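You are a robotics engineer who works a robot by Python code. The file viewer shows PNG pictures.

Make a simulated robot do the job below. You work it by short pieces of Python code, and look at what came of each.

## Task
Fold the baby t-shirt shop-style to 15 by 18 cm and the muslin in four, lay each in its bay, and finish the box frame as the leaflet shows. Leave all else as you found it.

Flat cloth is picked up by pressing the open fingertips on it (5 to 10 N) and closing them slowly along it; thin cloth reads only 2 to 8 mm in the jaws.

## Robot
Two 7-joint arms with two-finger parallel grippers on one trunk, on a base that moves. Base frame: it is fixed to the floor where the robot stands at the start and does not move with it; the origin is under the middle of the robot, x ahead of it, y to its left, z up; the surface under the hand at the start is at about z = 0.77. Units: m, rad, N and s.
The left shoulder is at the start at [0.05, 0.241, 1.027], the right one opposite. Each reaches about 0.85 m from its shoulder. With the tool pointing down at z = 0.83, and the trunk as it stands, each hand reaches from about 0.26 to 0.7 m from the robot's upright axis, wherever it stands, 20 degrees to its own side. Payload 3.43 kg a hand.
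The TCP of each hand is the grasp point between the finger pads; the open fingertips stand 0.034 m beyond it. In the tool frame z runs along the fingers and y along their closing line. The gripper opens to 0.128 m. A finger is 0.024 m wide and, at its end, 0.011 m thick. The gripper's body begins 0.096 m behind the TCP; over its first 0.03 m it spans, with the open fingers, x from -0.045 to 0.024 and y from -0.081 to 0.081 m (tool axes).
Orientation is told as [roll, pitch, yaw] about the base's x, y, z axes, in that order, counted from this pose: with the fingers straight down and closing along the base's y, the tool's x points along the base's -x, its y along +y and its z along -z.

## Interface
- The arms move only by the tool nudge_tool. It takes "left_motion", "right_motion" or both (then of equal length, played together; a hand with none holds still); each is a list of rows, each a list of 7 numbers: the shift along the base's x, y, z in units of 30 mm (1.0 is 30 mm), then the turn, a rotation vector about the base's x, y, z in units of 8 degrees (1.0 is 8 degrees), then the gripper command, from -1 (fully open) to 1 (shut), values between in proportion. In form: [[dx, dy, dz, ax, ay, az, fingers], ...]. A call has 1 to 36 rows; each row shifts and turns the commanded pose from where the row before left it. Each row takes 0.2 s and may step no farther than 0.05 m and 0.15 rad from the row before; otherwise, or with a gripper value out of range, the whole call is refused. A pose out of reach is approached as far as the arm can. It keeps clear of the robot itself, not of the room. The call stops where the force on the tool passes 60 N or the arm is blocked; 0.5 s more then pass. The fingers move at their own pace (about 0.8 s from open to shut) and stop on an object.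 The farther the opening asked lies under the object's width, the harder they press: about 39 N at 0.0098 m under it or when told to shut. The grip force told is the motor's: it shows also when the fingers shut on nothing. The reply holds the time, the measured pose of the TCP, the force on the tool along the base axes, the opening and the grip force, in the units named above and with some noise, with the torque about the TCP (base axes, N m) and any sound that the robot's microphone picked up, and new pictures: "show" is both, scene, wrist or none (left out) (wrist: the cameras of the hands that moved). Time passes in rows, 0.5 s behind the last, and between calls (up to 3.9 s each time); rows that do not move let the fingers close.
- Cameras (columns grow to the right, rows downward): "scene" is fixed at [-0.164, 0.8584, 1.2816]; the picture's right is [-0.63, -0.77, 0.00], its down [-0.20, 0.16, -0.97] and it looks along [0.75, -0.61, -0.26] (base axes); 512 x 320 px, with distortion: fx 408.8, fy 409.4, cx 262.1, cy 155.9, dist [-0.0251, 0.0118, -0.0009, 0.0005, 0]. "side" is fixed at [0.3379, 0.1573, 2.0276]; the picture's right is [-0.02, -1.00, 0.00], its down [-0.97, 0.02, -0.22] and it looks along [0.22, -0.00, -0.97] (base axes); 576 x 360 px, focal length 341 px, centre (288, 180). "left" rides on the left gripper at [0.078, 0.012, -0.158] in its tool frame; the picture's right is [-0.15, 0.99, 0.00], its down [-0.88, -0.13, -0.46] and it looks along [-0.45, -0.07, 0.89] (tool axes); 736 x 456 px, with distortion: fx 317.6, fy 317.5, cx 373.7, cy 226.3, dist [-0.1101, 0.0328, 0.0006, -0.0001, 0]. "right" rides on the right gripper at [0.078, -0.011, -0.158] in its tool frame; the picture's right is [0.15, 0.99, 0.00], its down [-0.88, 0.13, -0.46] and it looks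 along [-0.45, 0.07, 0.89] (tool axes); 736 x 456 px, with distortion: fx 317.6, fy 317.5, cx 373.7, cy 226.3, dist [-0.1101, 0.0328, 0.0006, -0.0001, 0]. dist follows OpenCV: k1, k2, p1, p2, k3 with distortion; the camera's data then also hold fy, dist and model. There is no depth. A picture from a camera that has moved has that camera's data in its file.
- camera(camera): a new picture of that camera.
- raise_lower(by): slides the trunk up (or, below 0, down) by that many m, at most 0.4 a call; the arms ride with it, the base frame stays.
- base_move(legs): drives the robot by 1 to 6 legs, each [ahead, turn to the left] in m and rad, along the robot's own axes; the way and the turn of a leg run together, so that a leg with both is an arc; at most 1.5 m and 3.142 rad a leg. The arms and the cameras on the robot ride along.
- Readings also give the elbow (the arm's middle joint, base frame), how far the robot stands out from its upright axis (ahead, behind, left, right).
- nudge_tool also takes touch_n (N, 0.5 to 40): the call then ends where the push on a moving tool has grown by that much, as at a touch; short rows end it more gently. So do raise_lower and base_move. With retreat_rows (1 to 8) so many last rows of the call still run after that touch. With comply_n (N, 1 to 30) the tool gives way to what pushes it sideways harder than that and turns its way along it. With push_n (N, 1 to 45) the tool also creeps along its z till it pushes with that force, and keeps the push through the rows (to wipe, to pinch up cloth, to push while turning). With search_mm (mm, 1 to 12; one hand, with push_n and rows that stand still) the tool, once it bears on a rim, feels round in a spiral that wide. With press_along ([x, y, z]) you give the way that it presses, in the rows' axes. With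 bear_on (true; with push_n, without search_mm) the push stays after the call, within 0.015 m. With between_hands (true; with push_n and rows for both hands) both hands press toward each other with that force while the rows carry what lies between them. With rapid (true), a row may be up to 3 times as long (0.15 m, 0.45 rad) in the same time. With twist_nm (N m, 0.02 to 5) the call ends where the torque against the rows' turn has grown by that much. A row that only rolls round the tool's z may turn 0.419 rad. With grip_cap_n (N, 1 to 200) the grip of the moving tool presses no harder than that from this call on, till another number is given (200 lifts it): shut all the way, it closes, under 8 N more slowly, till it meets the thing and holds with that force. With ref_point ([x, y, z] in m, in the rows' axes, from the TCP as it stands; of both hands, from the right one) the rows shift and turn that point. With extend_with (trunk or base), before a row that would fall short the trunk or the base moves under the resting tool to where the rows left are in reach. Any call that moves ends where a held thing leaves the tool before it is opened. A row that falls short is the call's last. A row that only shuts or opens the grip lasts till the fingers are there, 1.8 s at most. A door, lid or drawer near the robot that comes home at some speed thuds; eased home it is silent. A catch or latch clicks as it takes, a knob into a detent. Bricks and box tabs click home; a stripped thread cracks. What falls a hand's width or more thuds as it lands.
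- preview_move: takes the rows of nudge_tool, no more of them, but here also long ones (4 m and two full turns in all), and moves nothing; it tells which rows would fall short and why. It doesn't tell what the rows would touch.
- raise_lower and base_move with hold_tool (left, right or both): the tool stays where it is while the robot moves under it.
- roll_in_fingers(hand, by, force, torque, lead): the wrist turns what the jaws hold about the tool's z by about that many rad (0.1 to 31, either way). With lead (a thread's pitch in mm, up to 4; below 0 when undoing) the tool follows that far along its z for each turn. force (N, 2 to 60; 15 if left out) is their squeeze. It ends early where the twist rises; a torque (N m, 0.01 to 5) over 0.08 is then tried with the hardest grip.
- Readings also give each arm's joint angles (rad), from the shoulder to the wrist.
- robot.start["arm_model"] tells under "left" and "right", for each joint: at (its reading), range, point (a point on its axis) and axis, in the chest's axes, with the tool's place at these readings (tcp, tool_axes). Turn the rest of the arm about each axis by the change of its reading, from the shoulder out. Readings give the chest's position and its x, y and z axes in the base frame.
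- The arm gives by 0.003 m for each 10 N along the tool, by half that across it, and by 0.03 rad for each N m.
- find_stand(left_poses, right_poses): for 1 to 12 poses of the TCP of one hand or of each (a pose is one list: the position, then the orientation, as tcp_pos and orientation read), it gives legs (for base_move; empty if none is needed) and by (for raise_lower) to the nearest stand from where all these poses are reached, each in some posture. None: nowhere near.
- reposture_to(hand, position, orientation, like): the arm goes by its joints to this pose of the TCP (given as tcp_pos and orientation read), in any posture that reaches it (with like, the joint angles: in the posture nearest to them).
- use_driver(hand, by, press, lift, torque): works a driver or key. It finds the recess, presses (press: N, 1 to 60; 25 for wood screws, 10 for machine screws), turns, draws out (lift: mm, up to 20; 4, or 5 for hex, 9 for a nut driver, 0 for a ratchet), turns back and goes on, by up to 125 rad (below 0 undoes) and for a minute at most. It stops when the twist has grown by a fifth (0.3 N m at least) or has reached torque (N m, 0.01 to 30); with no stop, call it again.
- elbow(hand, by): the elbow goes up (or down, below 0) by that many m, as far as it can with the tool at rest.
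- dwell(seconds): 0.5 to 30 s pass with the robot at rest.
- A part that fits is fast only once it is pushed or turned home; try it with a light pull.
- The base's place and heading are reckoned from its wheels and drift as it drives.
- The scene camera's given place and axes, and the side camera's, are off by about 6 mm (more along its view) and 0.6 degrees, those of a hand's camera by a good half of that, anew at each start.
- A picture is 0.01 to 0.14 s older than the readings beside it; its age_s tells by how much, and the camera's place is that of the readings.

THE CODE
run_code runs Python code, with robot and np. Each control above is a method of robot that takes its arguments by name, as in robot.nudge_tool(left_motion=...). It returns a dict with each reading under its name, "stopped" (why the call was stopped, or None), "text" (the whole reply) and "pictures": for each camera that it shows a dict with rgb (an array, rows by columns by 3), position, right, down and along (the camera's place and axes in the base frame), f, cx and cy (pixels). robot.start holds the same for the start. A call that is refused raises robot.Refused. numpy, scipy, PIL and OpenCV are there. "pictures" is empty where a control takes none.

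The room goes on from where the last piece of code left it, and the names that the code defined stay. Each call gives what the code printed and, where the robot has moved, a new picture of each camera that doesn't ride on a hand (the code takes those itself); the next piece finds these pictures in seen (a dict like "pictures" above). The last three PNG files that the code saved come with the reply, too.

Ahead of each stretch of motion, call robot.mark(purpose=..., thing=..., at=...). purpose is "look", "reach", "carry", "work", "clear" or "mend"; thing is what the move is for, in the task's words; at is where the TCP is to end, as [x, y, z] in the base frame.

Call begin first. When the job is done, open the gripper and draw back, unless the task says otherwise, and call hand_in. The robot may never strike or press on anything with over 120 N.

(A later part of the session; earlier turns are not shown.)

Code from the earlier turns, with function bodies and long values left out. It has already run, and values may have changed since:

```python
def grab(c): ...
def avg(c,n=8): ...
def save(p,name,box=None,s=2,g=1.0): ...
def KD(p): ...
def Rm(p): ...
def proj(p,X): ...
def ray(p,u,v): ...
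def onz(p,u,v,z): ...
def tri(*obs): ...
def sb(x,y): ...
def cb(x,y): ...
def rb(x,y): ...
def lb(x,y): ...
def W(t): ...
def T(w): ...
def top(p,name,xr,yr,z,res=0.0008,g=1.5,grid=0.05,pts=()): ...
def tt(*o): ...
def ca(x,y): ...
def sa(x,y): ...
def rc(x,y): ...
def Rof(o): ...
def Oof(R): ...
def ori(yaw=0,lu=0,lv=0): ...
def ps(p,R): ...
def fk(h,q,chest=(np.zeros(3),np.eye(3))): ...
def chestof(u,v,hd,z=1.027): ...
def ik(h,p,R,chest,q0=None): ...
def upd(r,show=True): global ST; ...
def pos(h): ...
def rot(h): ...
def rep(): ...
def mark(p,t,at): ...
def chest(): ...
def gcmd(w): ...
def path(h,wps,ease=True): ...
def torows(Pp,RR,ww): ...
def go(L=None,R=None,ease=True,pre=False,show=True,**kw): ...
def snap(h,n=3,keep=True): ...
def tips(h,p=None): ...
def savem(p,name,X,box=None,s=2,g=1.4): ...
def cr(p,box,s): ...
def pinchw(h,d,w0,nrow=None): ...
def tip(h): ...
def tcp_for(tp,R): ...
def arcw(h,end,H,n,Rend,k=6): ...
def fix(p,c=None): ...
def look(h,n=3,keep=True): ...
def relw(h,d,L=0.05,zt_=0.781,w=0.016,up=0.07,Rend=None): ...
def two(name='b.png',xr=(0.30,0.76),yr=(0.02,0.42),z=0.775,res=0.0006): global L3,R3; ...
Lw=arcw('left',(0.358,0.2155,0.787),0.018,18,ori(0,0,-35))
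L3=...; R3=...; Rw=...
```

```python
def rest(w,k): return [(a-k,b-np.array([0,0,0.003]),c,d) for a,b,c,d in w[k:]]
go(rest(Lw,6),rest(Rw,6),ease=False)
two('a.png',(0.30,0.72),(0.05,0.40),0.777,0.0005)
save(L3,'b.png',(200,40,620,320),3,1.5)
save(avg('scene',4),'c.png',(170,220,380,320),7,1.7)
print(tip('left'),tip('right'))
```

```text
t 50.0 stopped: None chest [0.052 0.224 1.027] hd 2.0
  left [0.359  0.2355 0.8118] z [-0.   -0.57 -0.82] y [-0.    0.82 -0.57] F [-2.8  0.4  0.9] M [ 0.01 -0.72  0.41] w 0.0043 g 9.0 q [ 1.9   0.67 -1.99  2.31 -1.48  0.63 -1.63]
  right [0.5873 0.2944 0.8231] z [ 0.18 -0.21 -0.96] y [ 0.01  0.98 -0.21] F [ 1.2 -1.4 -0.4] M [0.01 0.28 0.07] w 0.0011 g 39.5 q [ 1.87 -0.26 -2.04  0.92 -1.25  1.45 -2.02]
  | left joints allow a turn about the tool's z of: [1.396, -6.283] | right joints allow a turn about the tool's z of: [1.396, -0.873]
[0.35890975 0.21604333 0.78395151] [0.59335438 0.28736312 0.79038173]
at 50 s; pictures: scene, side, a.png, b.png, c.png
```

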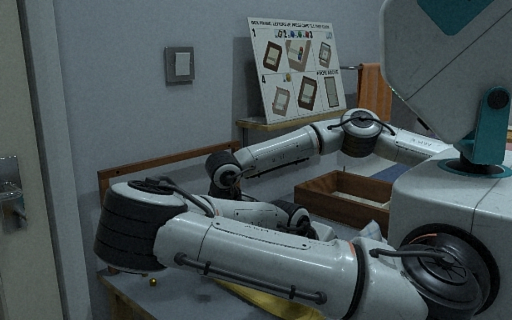

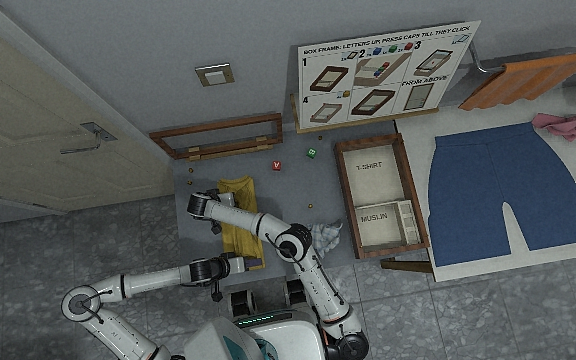

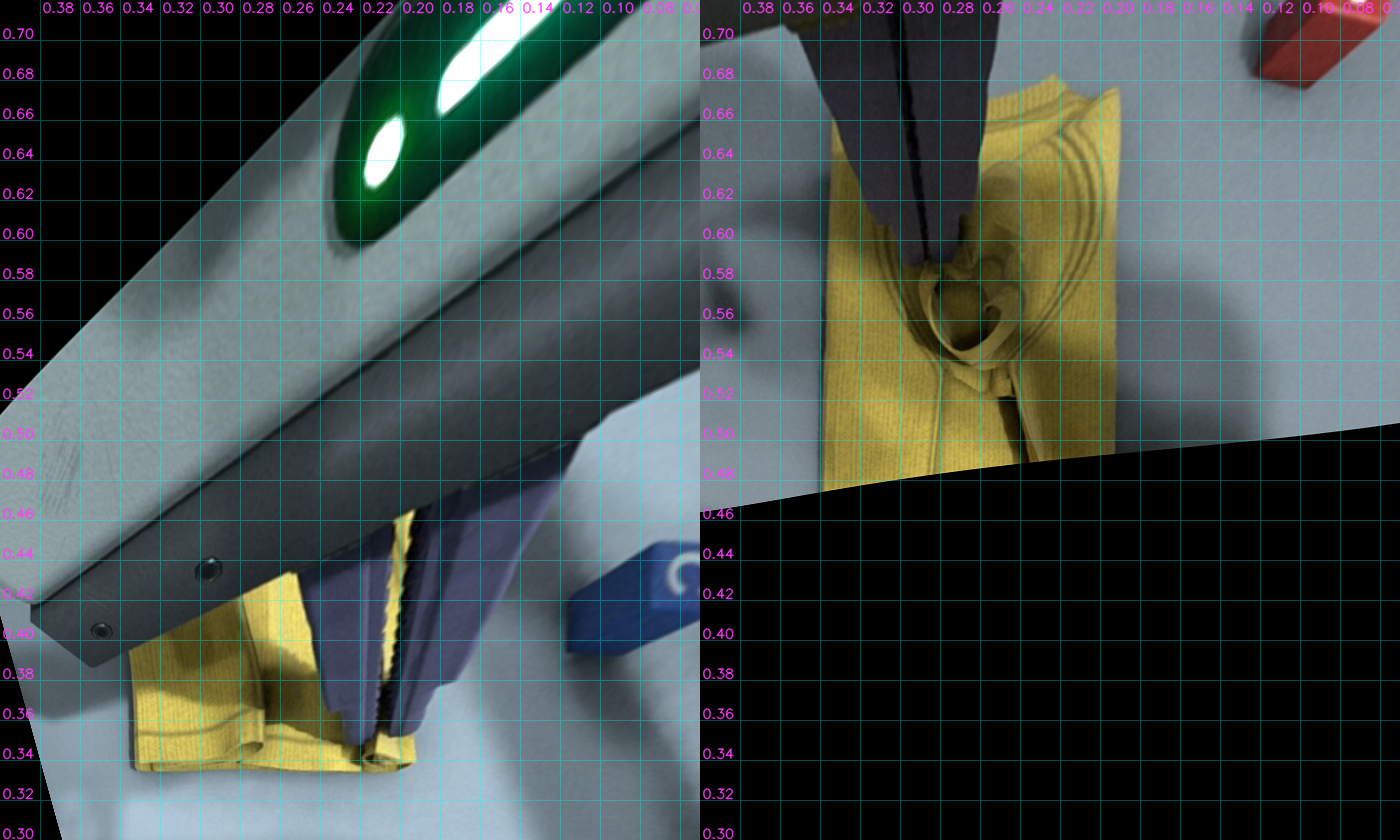

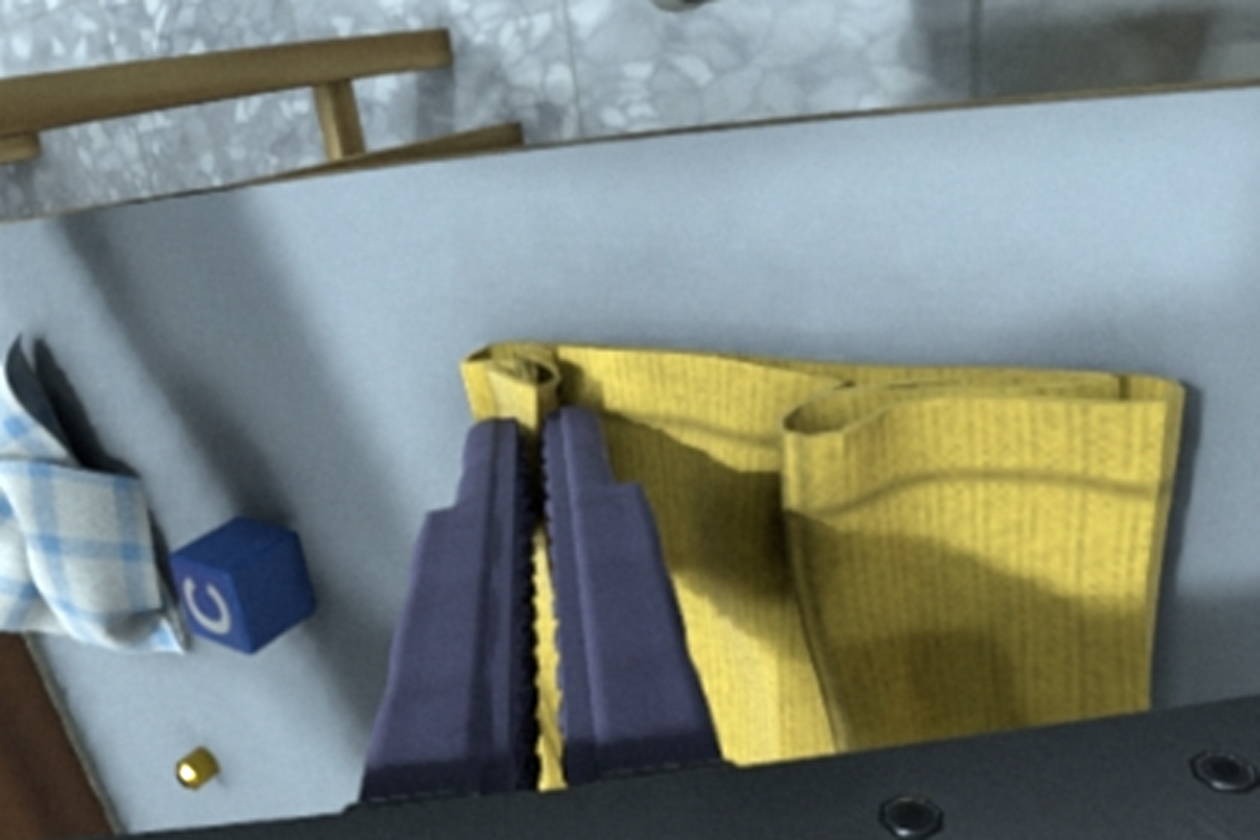

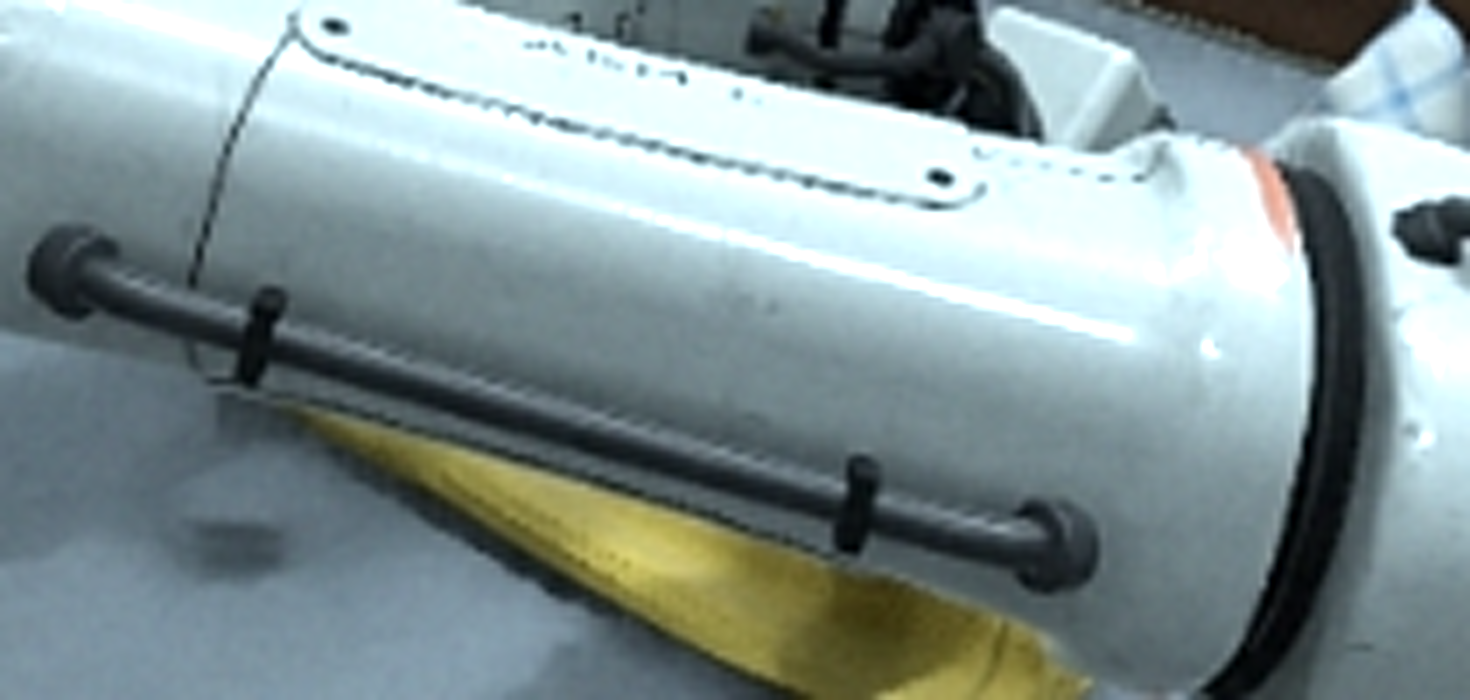

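```python
Lw=relw('left',(0,1,0),0.030,0.7855,w=0.014,up=0.08); Rw=relw('right',(0,1,0),0.035,0.790,w=0.014,up=0.08,Rend=ori(0,10,0))
if 'every' in go(Lw,Rw,pre=True):
    mark('clear','baby t-shirt, right side',Rw[-1][1])
    go(Lw,Rw)
    two('a.png',(0.30,0.72),(0.08,0.43),0.777,0.0005)
    save(L3,'b.png',(200,40,620,320),3,1.5)
    save(R3,'c.png',(200,0,620,320),3,1.5)
```

```text
preview: every row is in reach
t 53.7 stopped: None chest [0.052 0.224 1.027] hd 2.0
  left [0.3585 0.2587 0.8997] z [-0.  0. -1.] y [-0.  1.  0.] F [-1.  -1.5 -1.3] M [ 0.3  -0.28 -0.07] w 0.0364 g 0.0 q [ 2.22  0.3  -1.81  2.03 -1.01  1.3  -1.6 ]
  right [0.5874 0.3347 0.9036] z [ 0.17  0.   -0.98] y [0. 1. 0.] F [ 1.3  0.2 -1.7] M [-0.03  0.28 -0.09] w 0.0364 g 0.1 q [ 1.97 -0.22 -1.88  0.88 -1.18  1.45 -2.06]
  | left joints allow a turn about the tool's z of: [1.571, -3.665] | right joints allow a turn about the tool's z of: [2.269, -0.873]
at 54 s; pictures: scene, side, a.png, b.png, c.png
```

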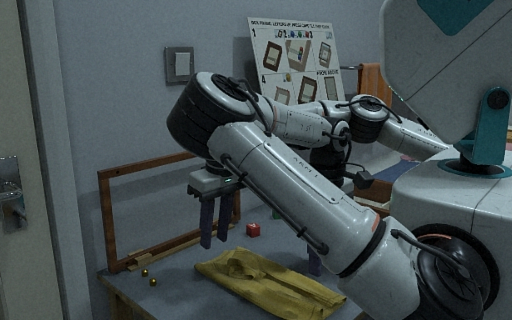

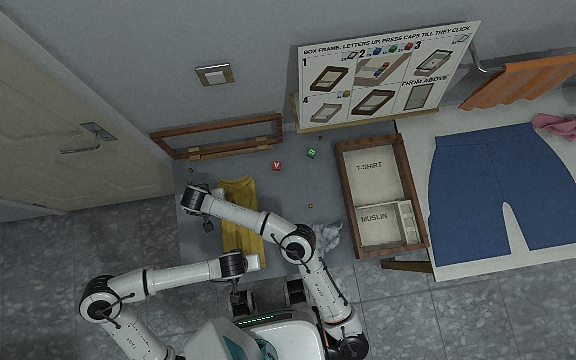

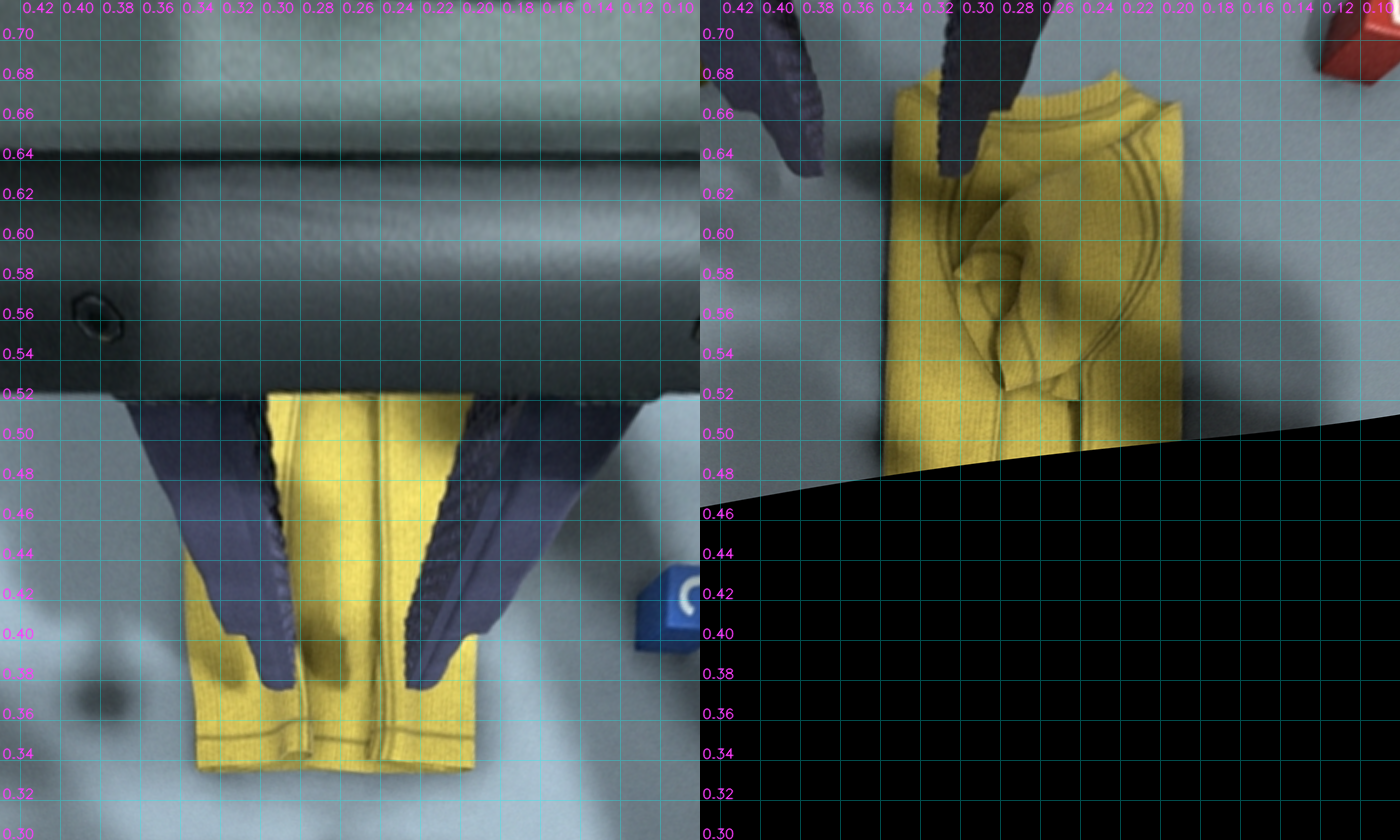

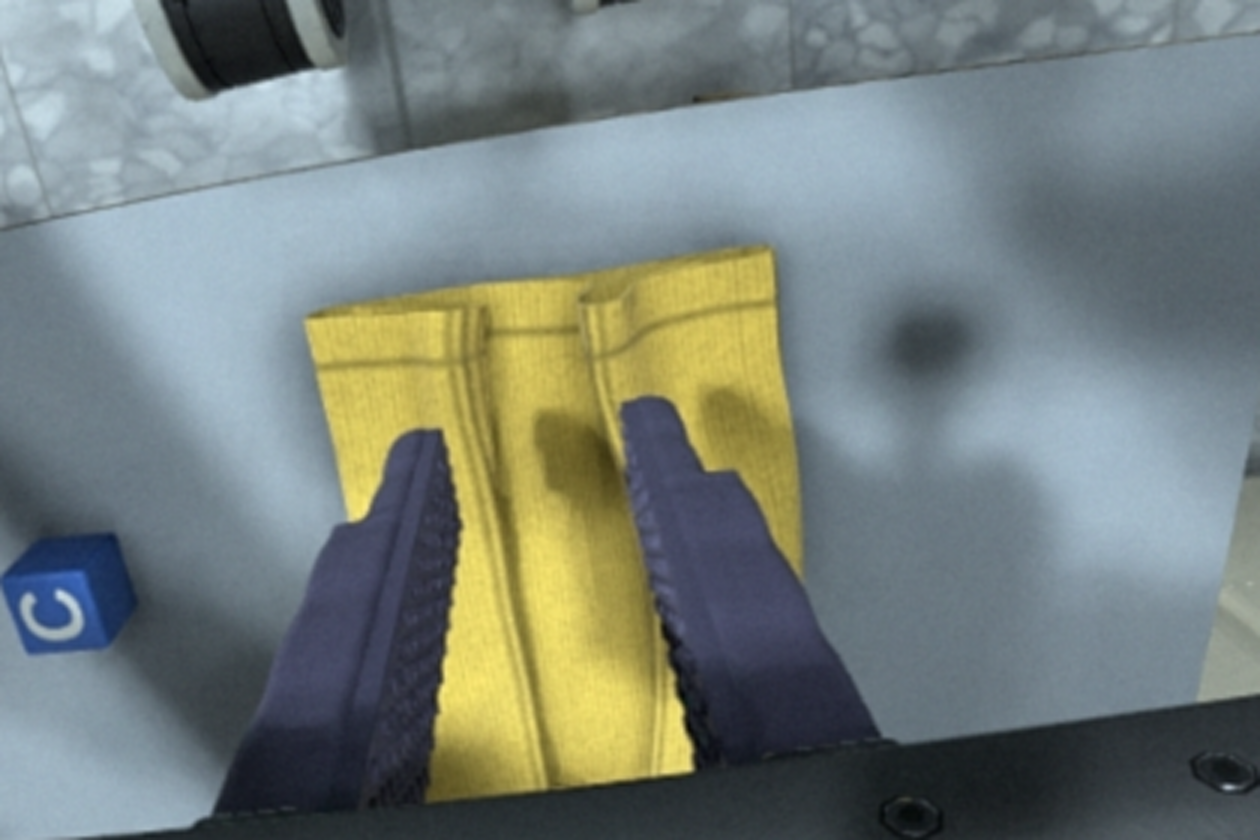

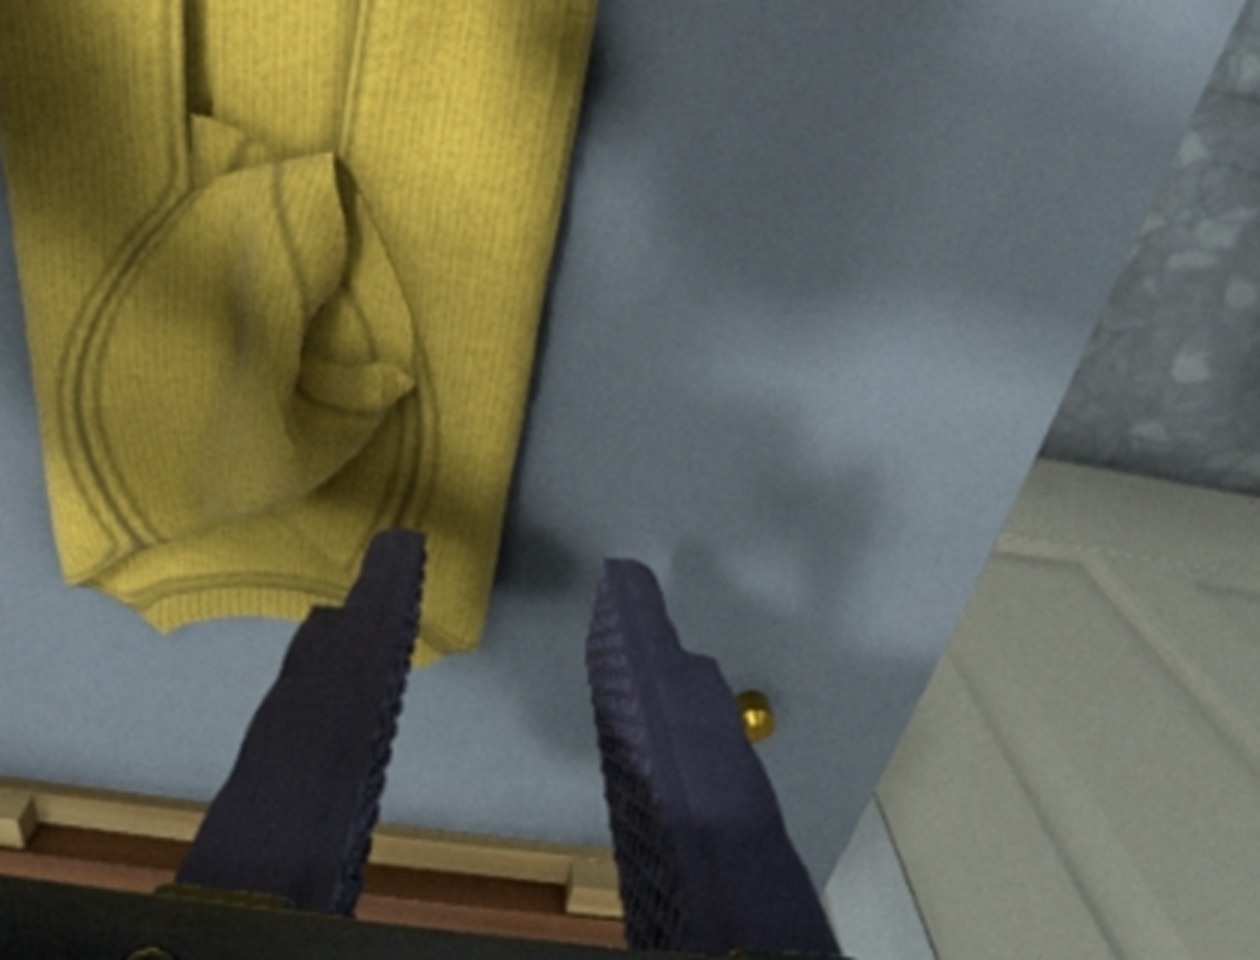

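```python
for al in(14,17,20):
    RL=ori(90,0,-al); RR_=ori(-90,0,al)
    pl=tcp_for((0.356,0.311,0.80),RL); pr=tcp_for((0.356,0.214,0.80),RR_)
    Lw=[(8,(0.37,0.40,0.89),ori(40,0,-8),0.03),(16,pl+[0,0.025,0.03],RL,None),(20,pl,RL,None)]
    Rw=[(7,(0.53,0.17,0.91),ori(-35,5,5),0.03),(16,pr+[0.01,-0.025,0.03],RR_,None),(20,pr,RR_,None)]
    print(al); go(Lw,Rw,pre=True)
```

```text
14
preview: every row is in reach
17
preview: every row is in reach
20
preview: every row is in reach
at 54 s; pictures: scene, side
```

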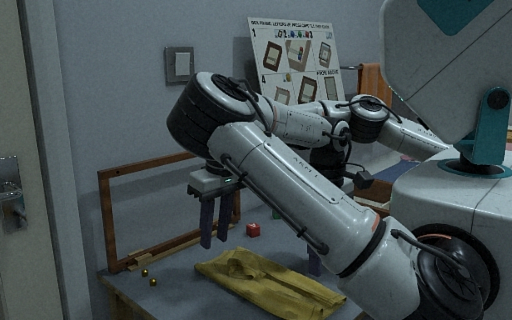

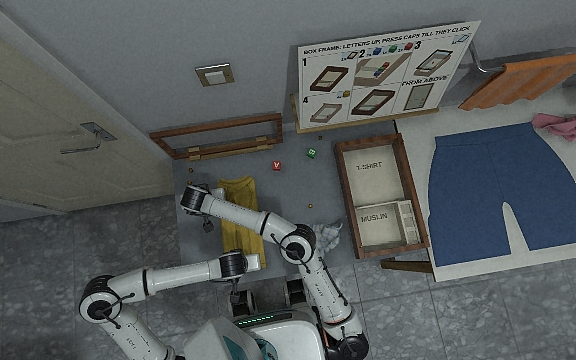

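```python
al=19
RL=ori(90,0,-al); RR_=ori(-90,0,al)
pl=tcp_for((0.356,0.311,0.792),RL); pr=tcp_for((0.356,0.214,0.792),RR_)
Lw=[(8,(0.37,0.40,0.89),ori(40,0,-8),0.03),(16,pl+[0,0.025,0.035],RL,None),(20,pl,RL,None)]
Rw=[(7,(0.53,0.17,0.91),ori(-35,5,5),0.03),(16,pr+[0.01,-0.025,0.035],RR_,None),(20,pr,RR_,None)]
if 'every' in go(Lw,Rw,pre=True):
    mark('reach','baby t-shirt, hem corners',pl-[0,0,0.012])
    go(Lw,Rw)
    two('a.png',(0.28,0.56),(0.12,0.40),0.776,0.0004)
    save(L3,'b.png',None,2,1.5)
    top(avg('side',8),'c.png',(0.28,0.76),(0.0,0.52),0.778,0.0006,grid=0.02)
    print(tip('left'),tip('right'))
```

```text
preview: every row is in reach
t 58.2 stopped: None chest [0.051 0.224 1.027] hd 2.0
  left [0.3558 0.3219 0.8241] z [ 0.01 -0.32 -0.95] y [-1.    0.   -0.01] F [-1.3  0.8 -0.2] M [-0.19 -0.39  0.1 ] w 0.0302 g 0.1 q [ 2.25  0.7  -2.21  2.35 -1.22  0.8  -0.23]
  right [0.3556 0.203  0.8243] z [ 0.    0.33 -0.95] y [1. 0. 0.] F [-0.8 -0.2  0.5] M [-0.01 -0.08  0.  ] w 0.0302 g 0.0 q [ 2.29  0.46 -2.2   2.31 -1.2   0.65 -0.  ]
  | left joints allow a turn about the tool's z of: [2.793, -3.491] | right joints allow a turn about the tool's z of: [4.014, -3.142]
[0.35599436 0.3109567  0.79191338] [0.35565193 0.21410316 0.79216782]
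at 58 s; pictures: scene, side, a.png, b.png, c.png
```

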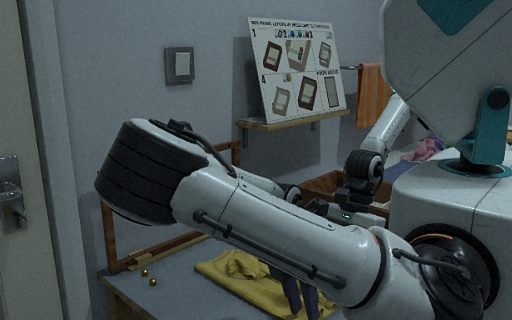

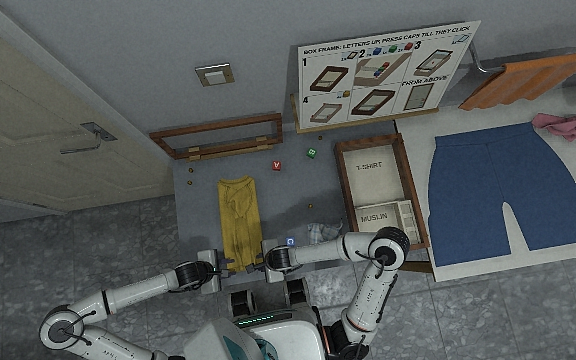

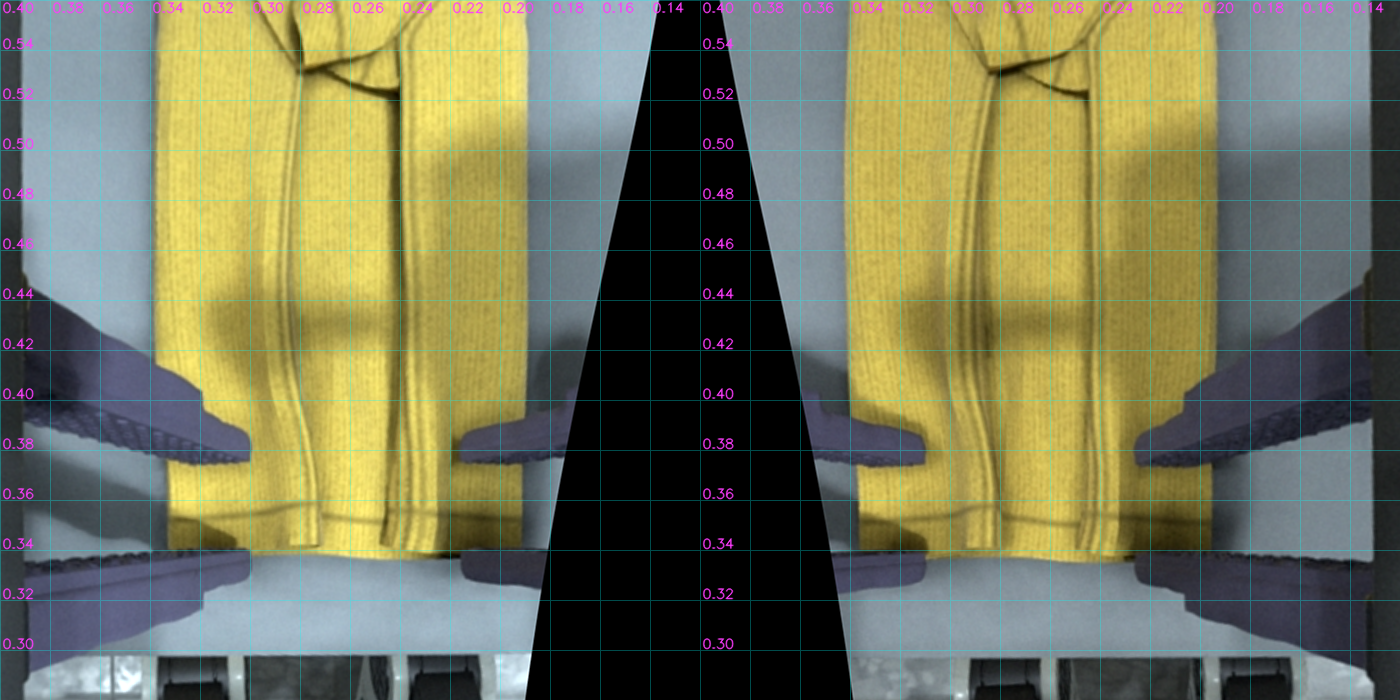

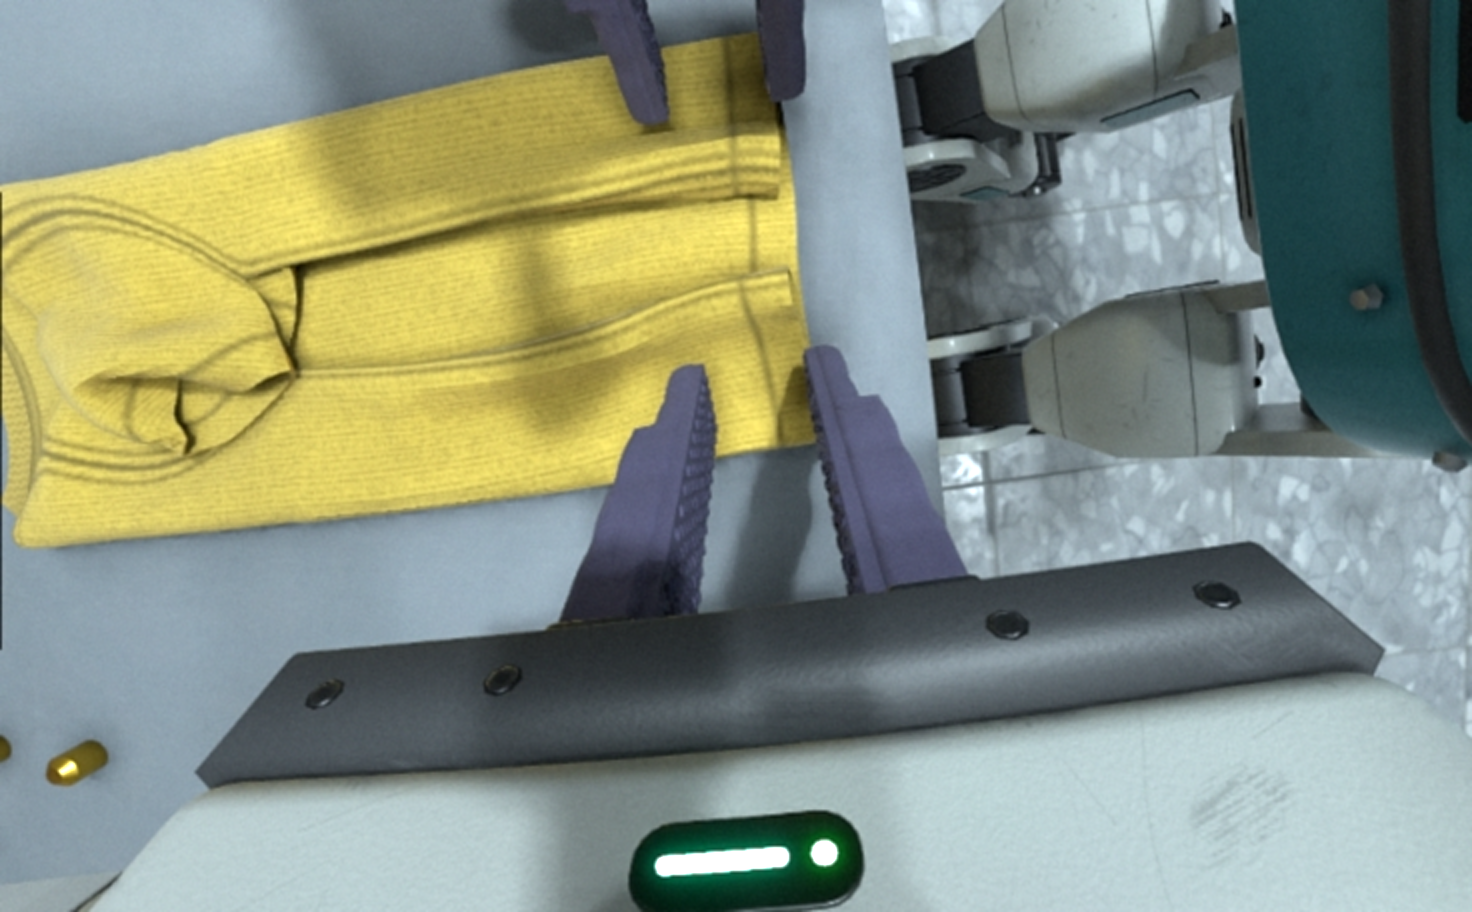

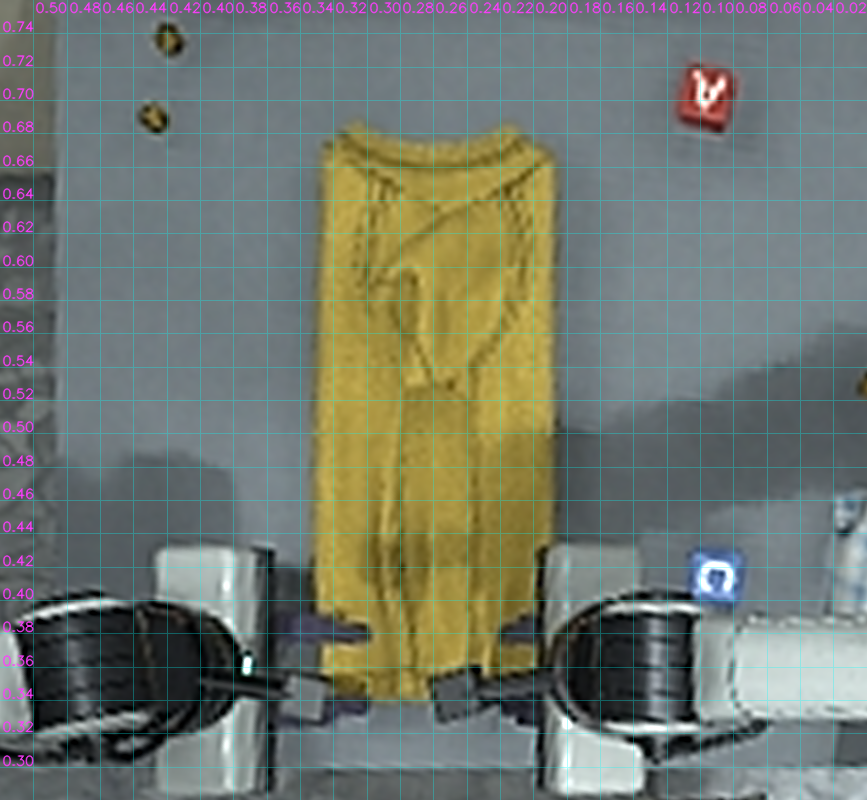

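```python
al=15
RL=ori(90,0,-al); RR_=ori(-90,0,al)
mark('work','baby t-shirt, pinch the hem',tcp_for((0.37,0.311,0.777),RL))
go([(4,tcp_for((0.358,0.311,0.7815),RL),RL,None)],[(4,tcp_for((0.358,0.214,0.7815),RR_),RR_,None)],show=False)
go([(4,None,None,None)],[(4,None,None,None)],ease=False,push_n=8,press_along=[0,0,-1])
go(pinchw('left',(1,0,0),0.030),pinchw('right',(1,0,0),0.030),ease=False,push_n=8,press_along=[0,0,-1])
L3=look('left',keep=False);R3=look('right',keep=False)
save(L3,'a.png',(200,0,560,300),3,1.5)
save(R3,'b.png',(200,0,560,300),3,1.5)
print(tip('left'),tip('right'))
```

```text
t 60.4 stopped: None chest [0.051 0.224 1.027] hd 2.0
  left [0.3581 0.3187 0.8093] z [-0.   -0.26 -0.97] y [-1. -0.  0.] F [-2.4 -0.   9.1] M [-0.01 -0.47  0.24] w 0.0302 g 0.0 q [ 2.22  0.61 -2.21  2.32 -1.25  0.81 -0.18]
  right [0.3583 0.2049 0.8096] z [-0.    0.26 -0.97] y [ 1.  0. -0.] F [-0.1  2.2  3.5] M [-0.47 -0.24  0.11] w 0.0302 g 0.1 q [ 2.27  0.37 -2.21  2.26 -1.21  0.68  0.03]
  | left joints allow a turn about the tool's z of: [2.793, -3.491] | right joints allow a turn about the tool's z of: [3.84, -3.142]
t 62.2 stopped: None chest [0.051 0.224 1.027] hd 2.0
  left [0.3694 0.3187 0.8094] z [-0.01 -0.26 -0.97] y [-1.    0.    0.01] F [-6.  -0.8  8.7] M [ 0.12 -0.6   0.1 ] w 0.0022 g 38.8 q [ 2.2   0.61 -2.2   2.27 -1.23  0.83 -0.22]
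  right [0.3696 0.2051 0.8088] z [-0.    0.27 -0.96] y [ 1. -0. -0.] F [-3.2  0.1  7.9] M [-0.05 -0.29 -0.01] w 0.0022 g 39.3 q [ 2.25  0.39 -2.21  2.23 -1.2   0.7  -0.01]
  | left joints allow a turn about the tool's z of: [2.793, -3.491] | right joints allow a turn about the tool's z of: [3.84, -2.967]
[0.36915135 0.30997552 0.77654355] [0.36943582 0.2141338  0.77602315]
at 62 s; pictures: scene, side, a.png, b.png
```

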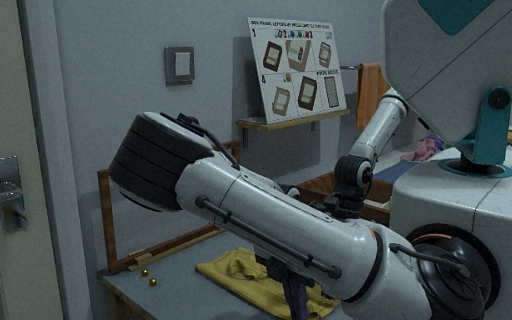

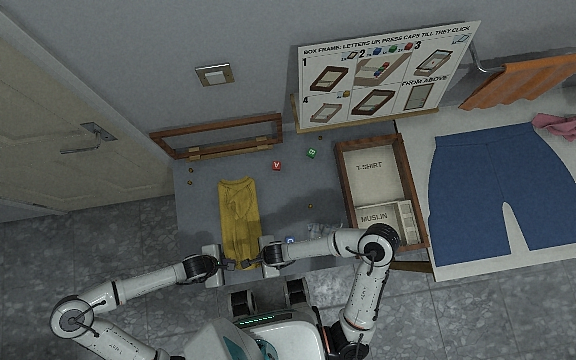

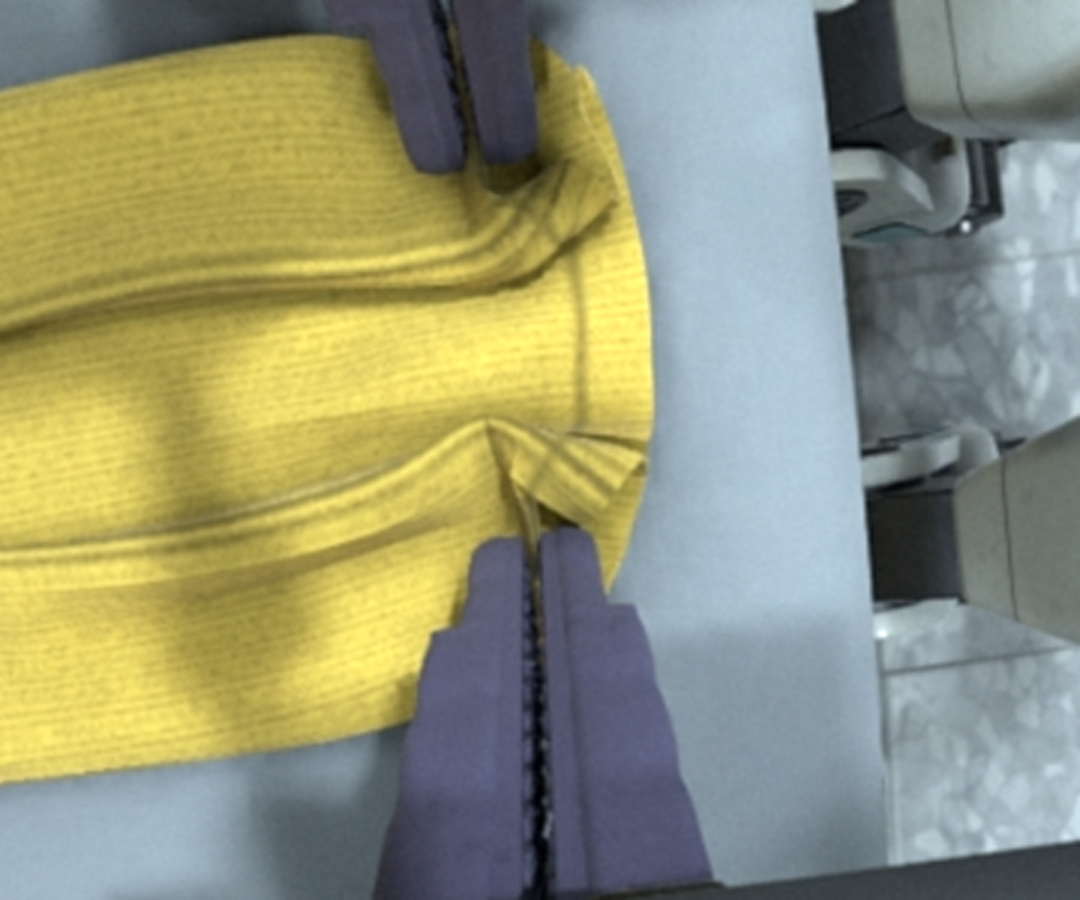

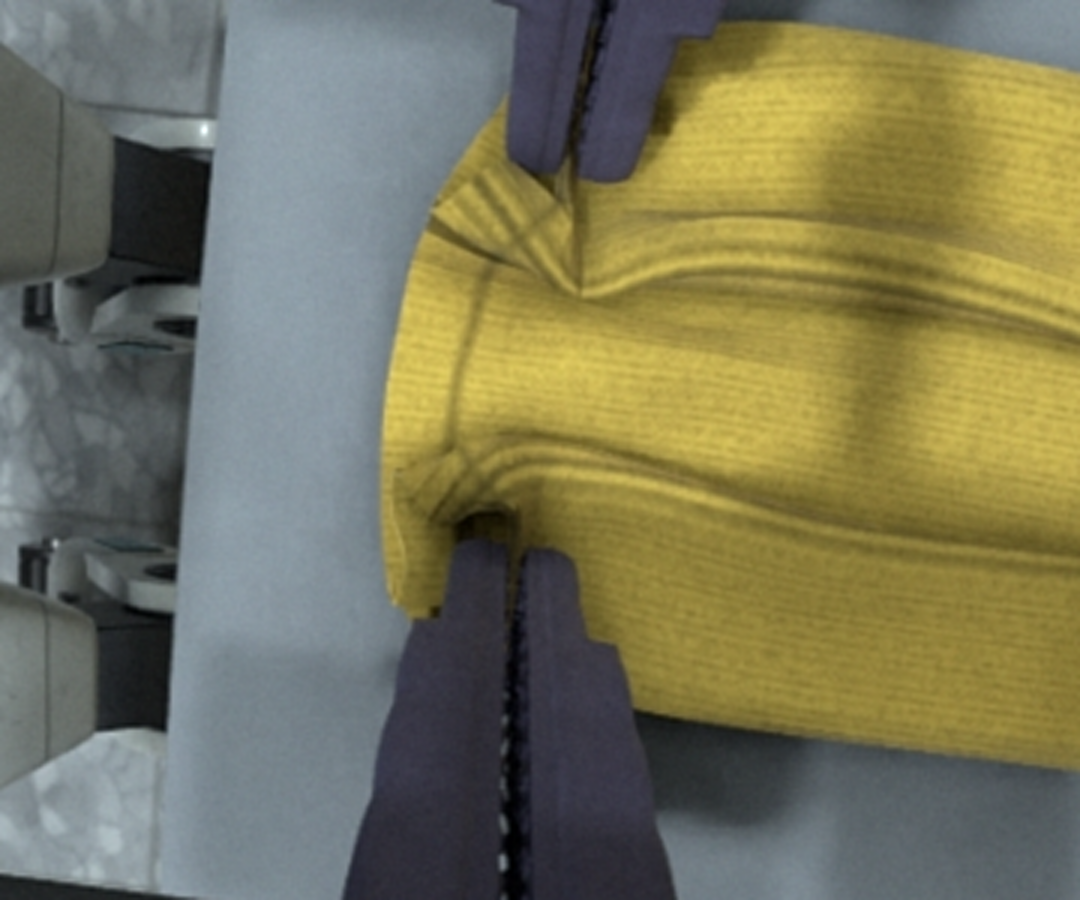

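```python
Lw=arcw('left',(0.652,0.312,0.801),0.115,24,ori(90,0,-15))
Rw=arcw('right',(0.652,0.215,0.801),0.115,24,ori(-90,0,15))
if 'every' in go(Lw,Rw,ease=False,pre=True):
    mark('work','baby t-shirt, fold the hem up to the collar',Lw[-1][1])
    go(Lw[:11],Rw[:11],ease=False)
    L3=look('left',keep=False);R3=look('right',keep=False)
    save(L3,'a.png',(100,0,600,300),3,1.5)
    save(R3,'b.png',(140,0,640,300),3,1.5)
    save(avg('scene',4),'c.png',(170,180,380,320),6,1.7)
```

```text
preview: every row is in reach
t 64.9 stopped: None chest [0.051 0.224 1.027] hd 2.0
  left [0.4909 0.3207 0.9311] z [ 0.   -0.26 -0.97] y [-1.   -0.01  0.  ] F [-0.7 -0.9 -0.7] M [ 0.05 -0.24 -0.03] w 0.0022 g 38.9 q [ 2.22  0.55 -2.    1.72 -0.89  1.23 -0.62]
  right [0.4917 0.2052 0.9305] z [-0.    0.26 -0.97] y [ 1. -0. -0.] F [-2.1  0.2  0.8] M [-0.06 -0.35 -0.19] w 0.0022 g 39.2 q [ 2.23  0.42 -2.    1.7  -0.87  1.17 -0.48]
  | left joints allow a turn about the tool's z of: [2.443, -4.014] | right joints allow a turn about the tool's z of: [3.84, -2.618]
at 65 s; pictures: scene, side, a.png, b.png, c.png
```

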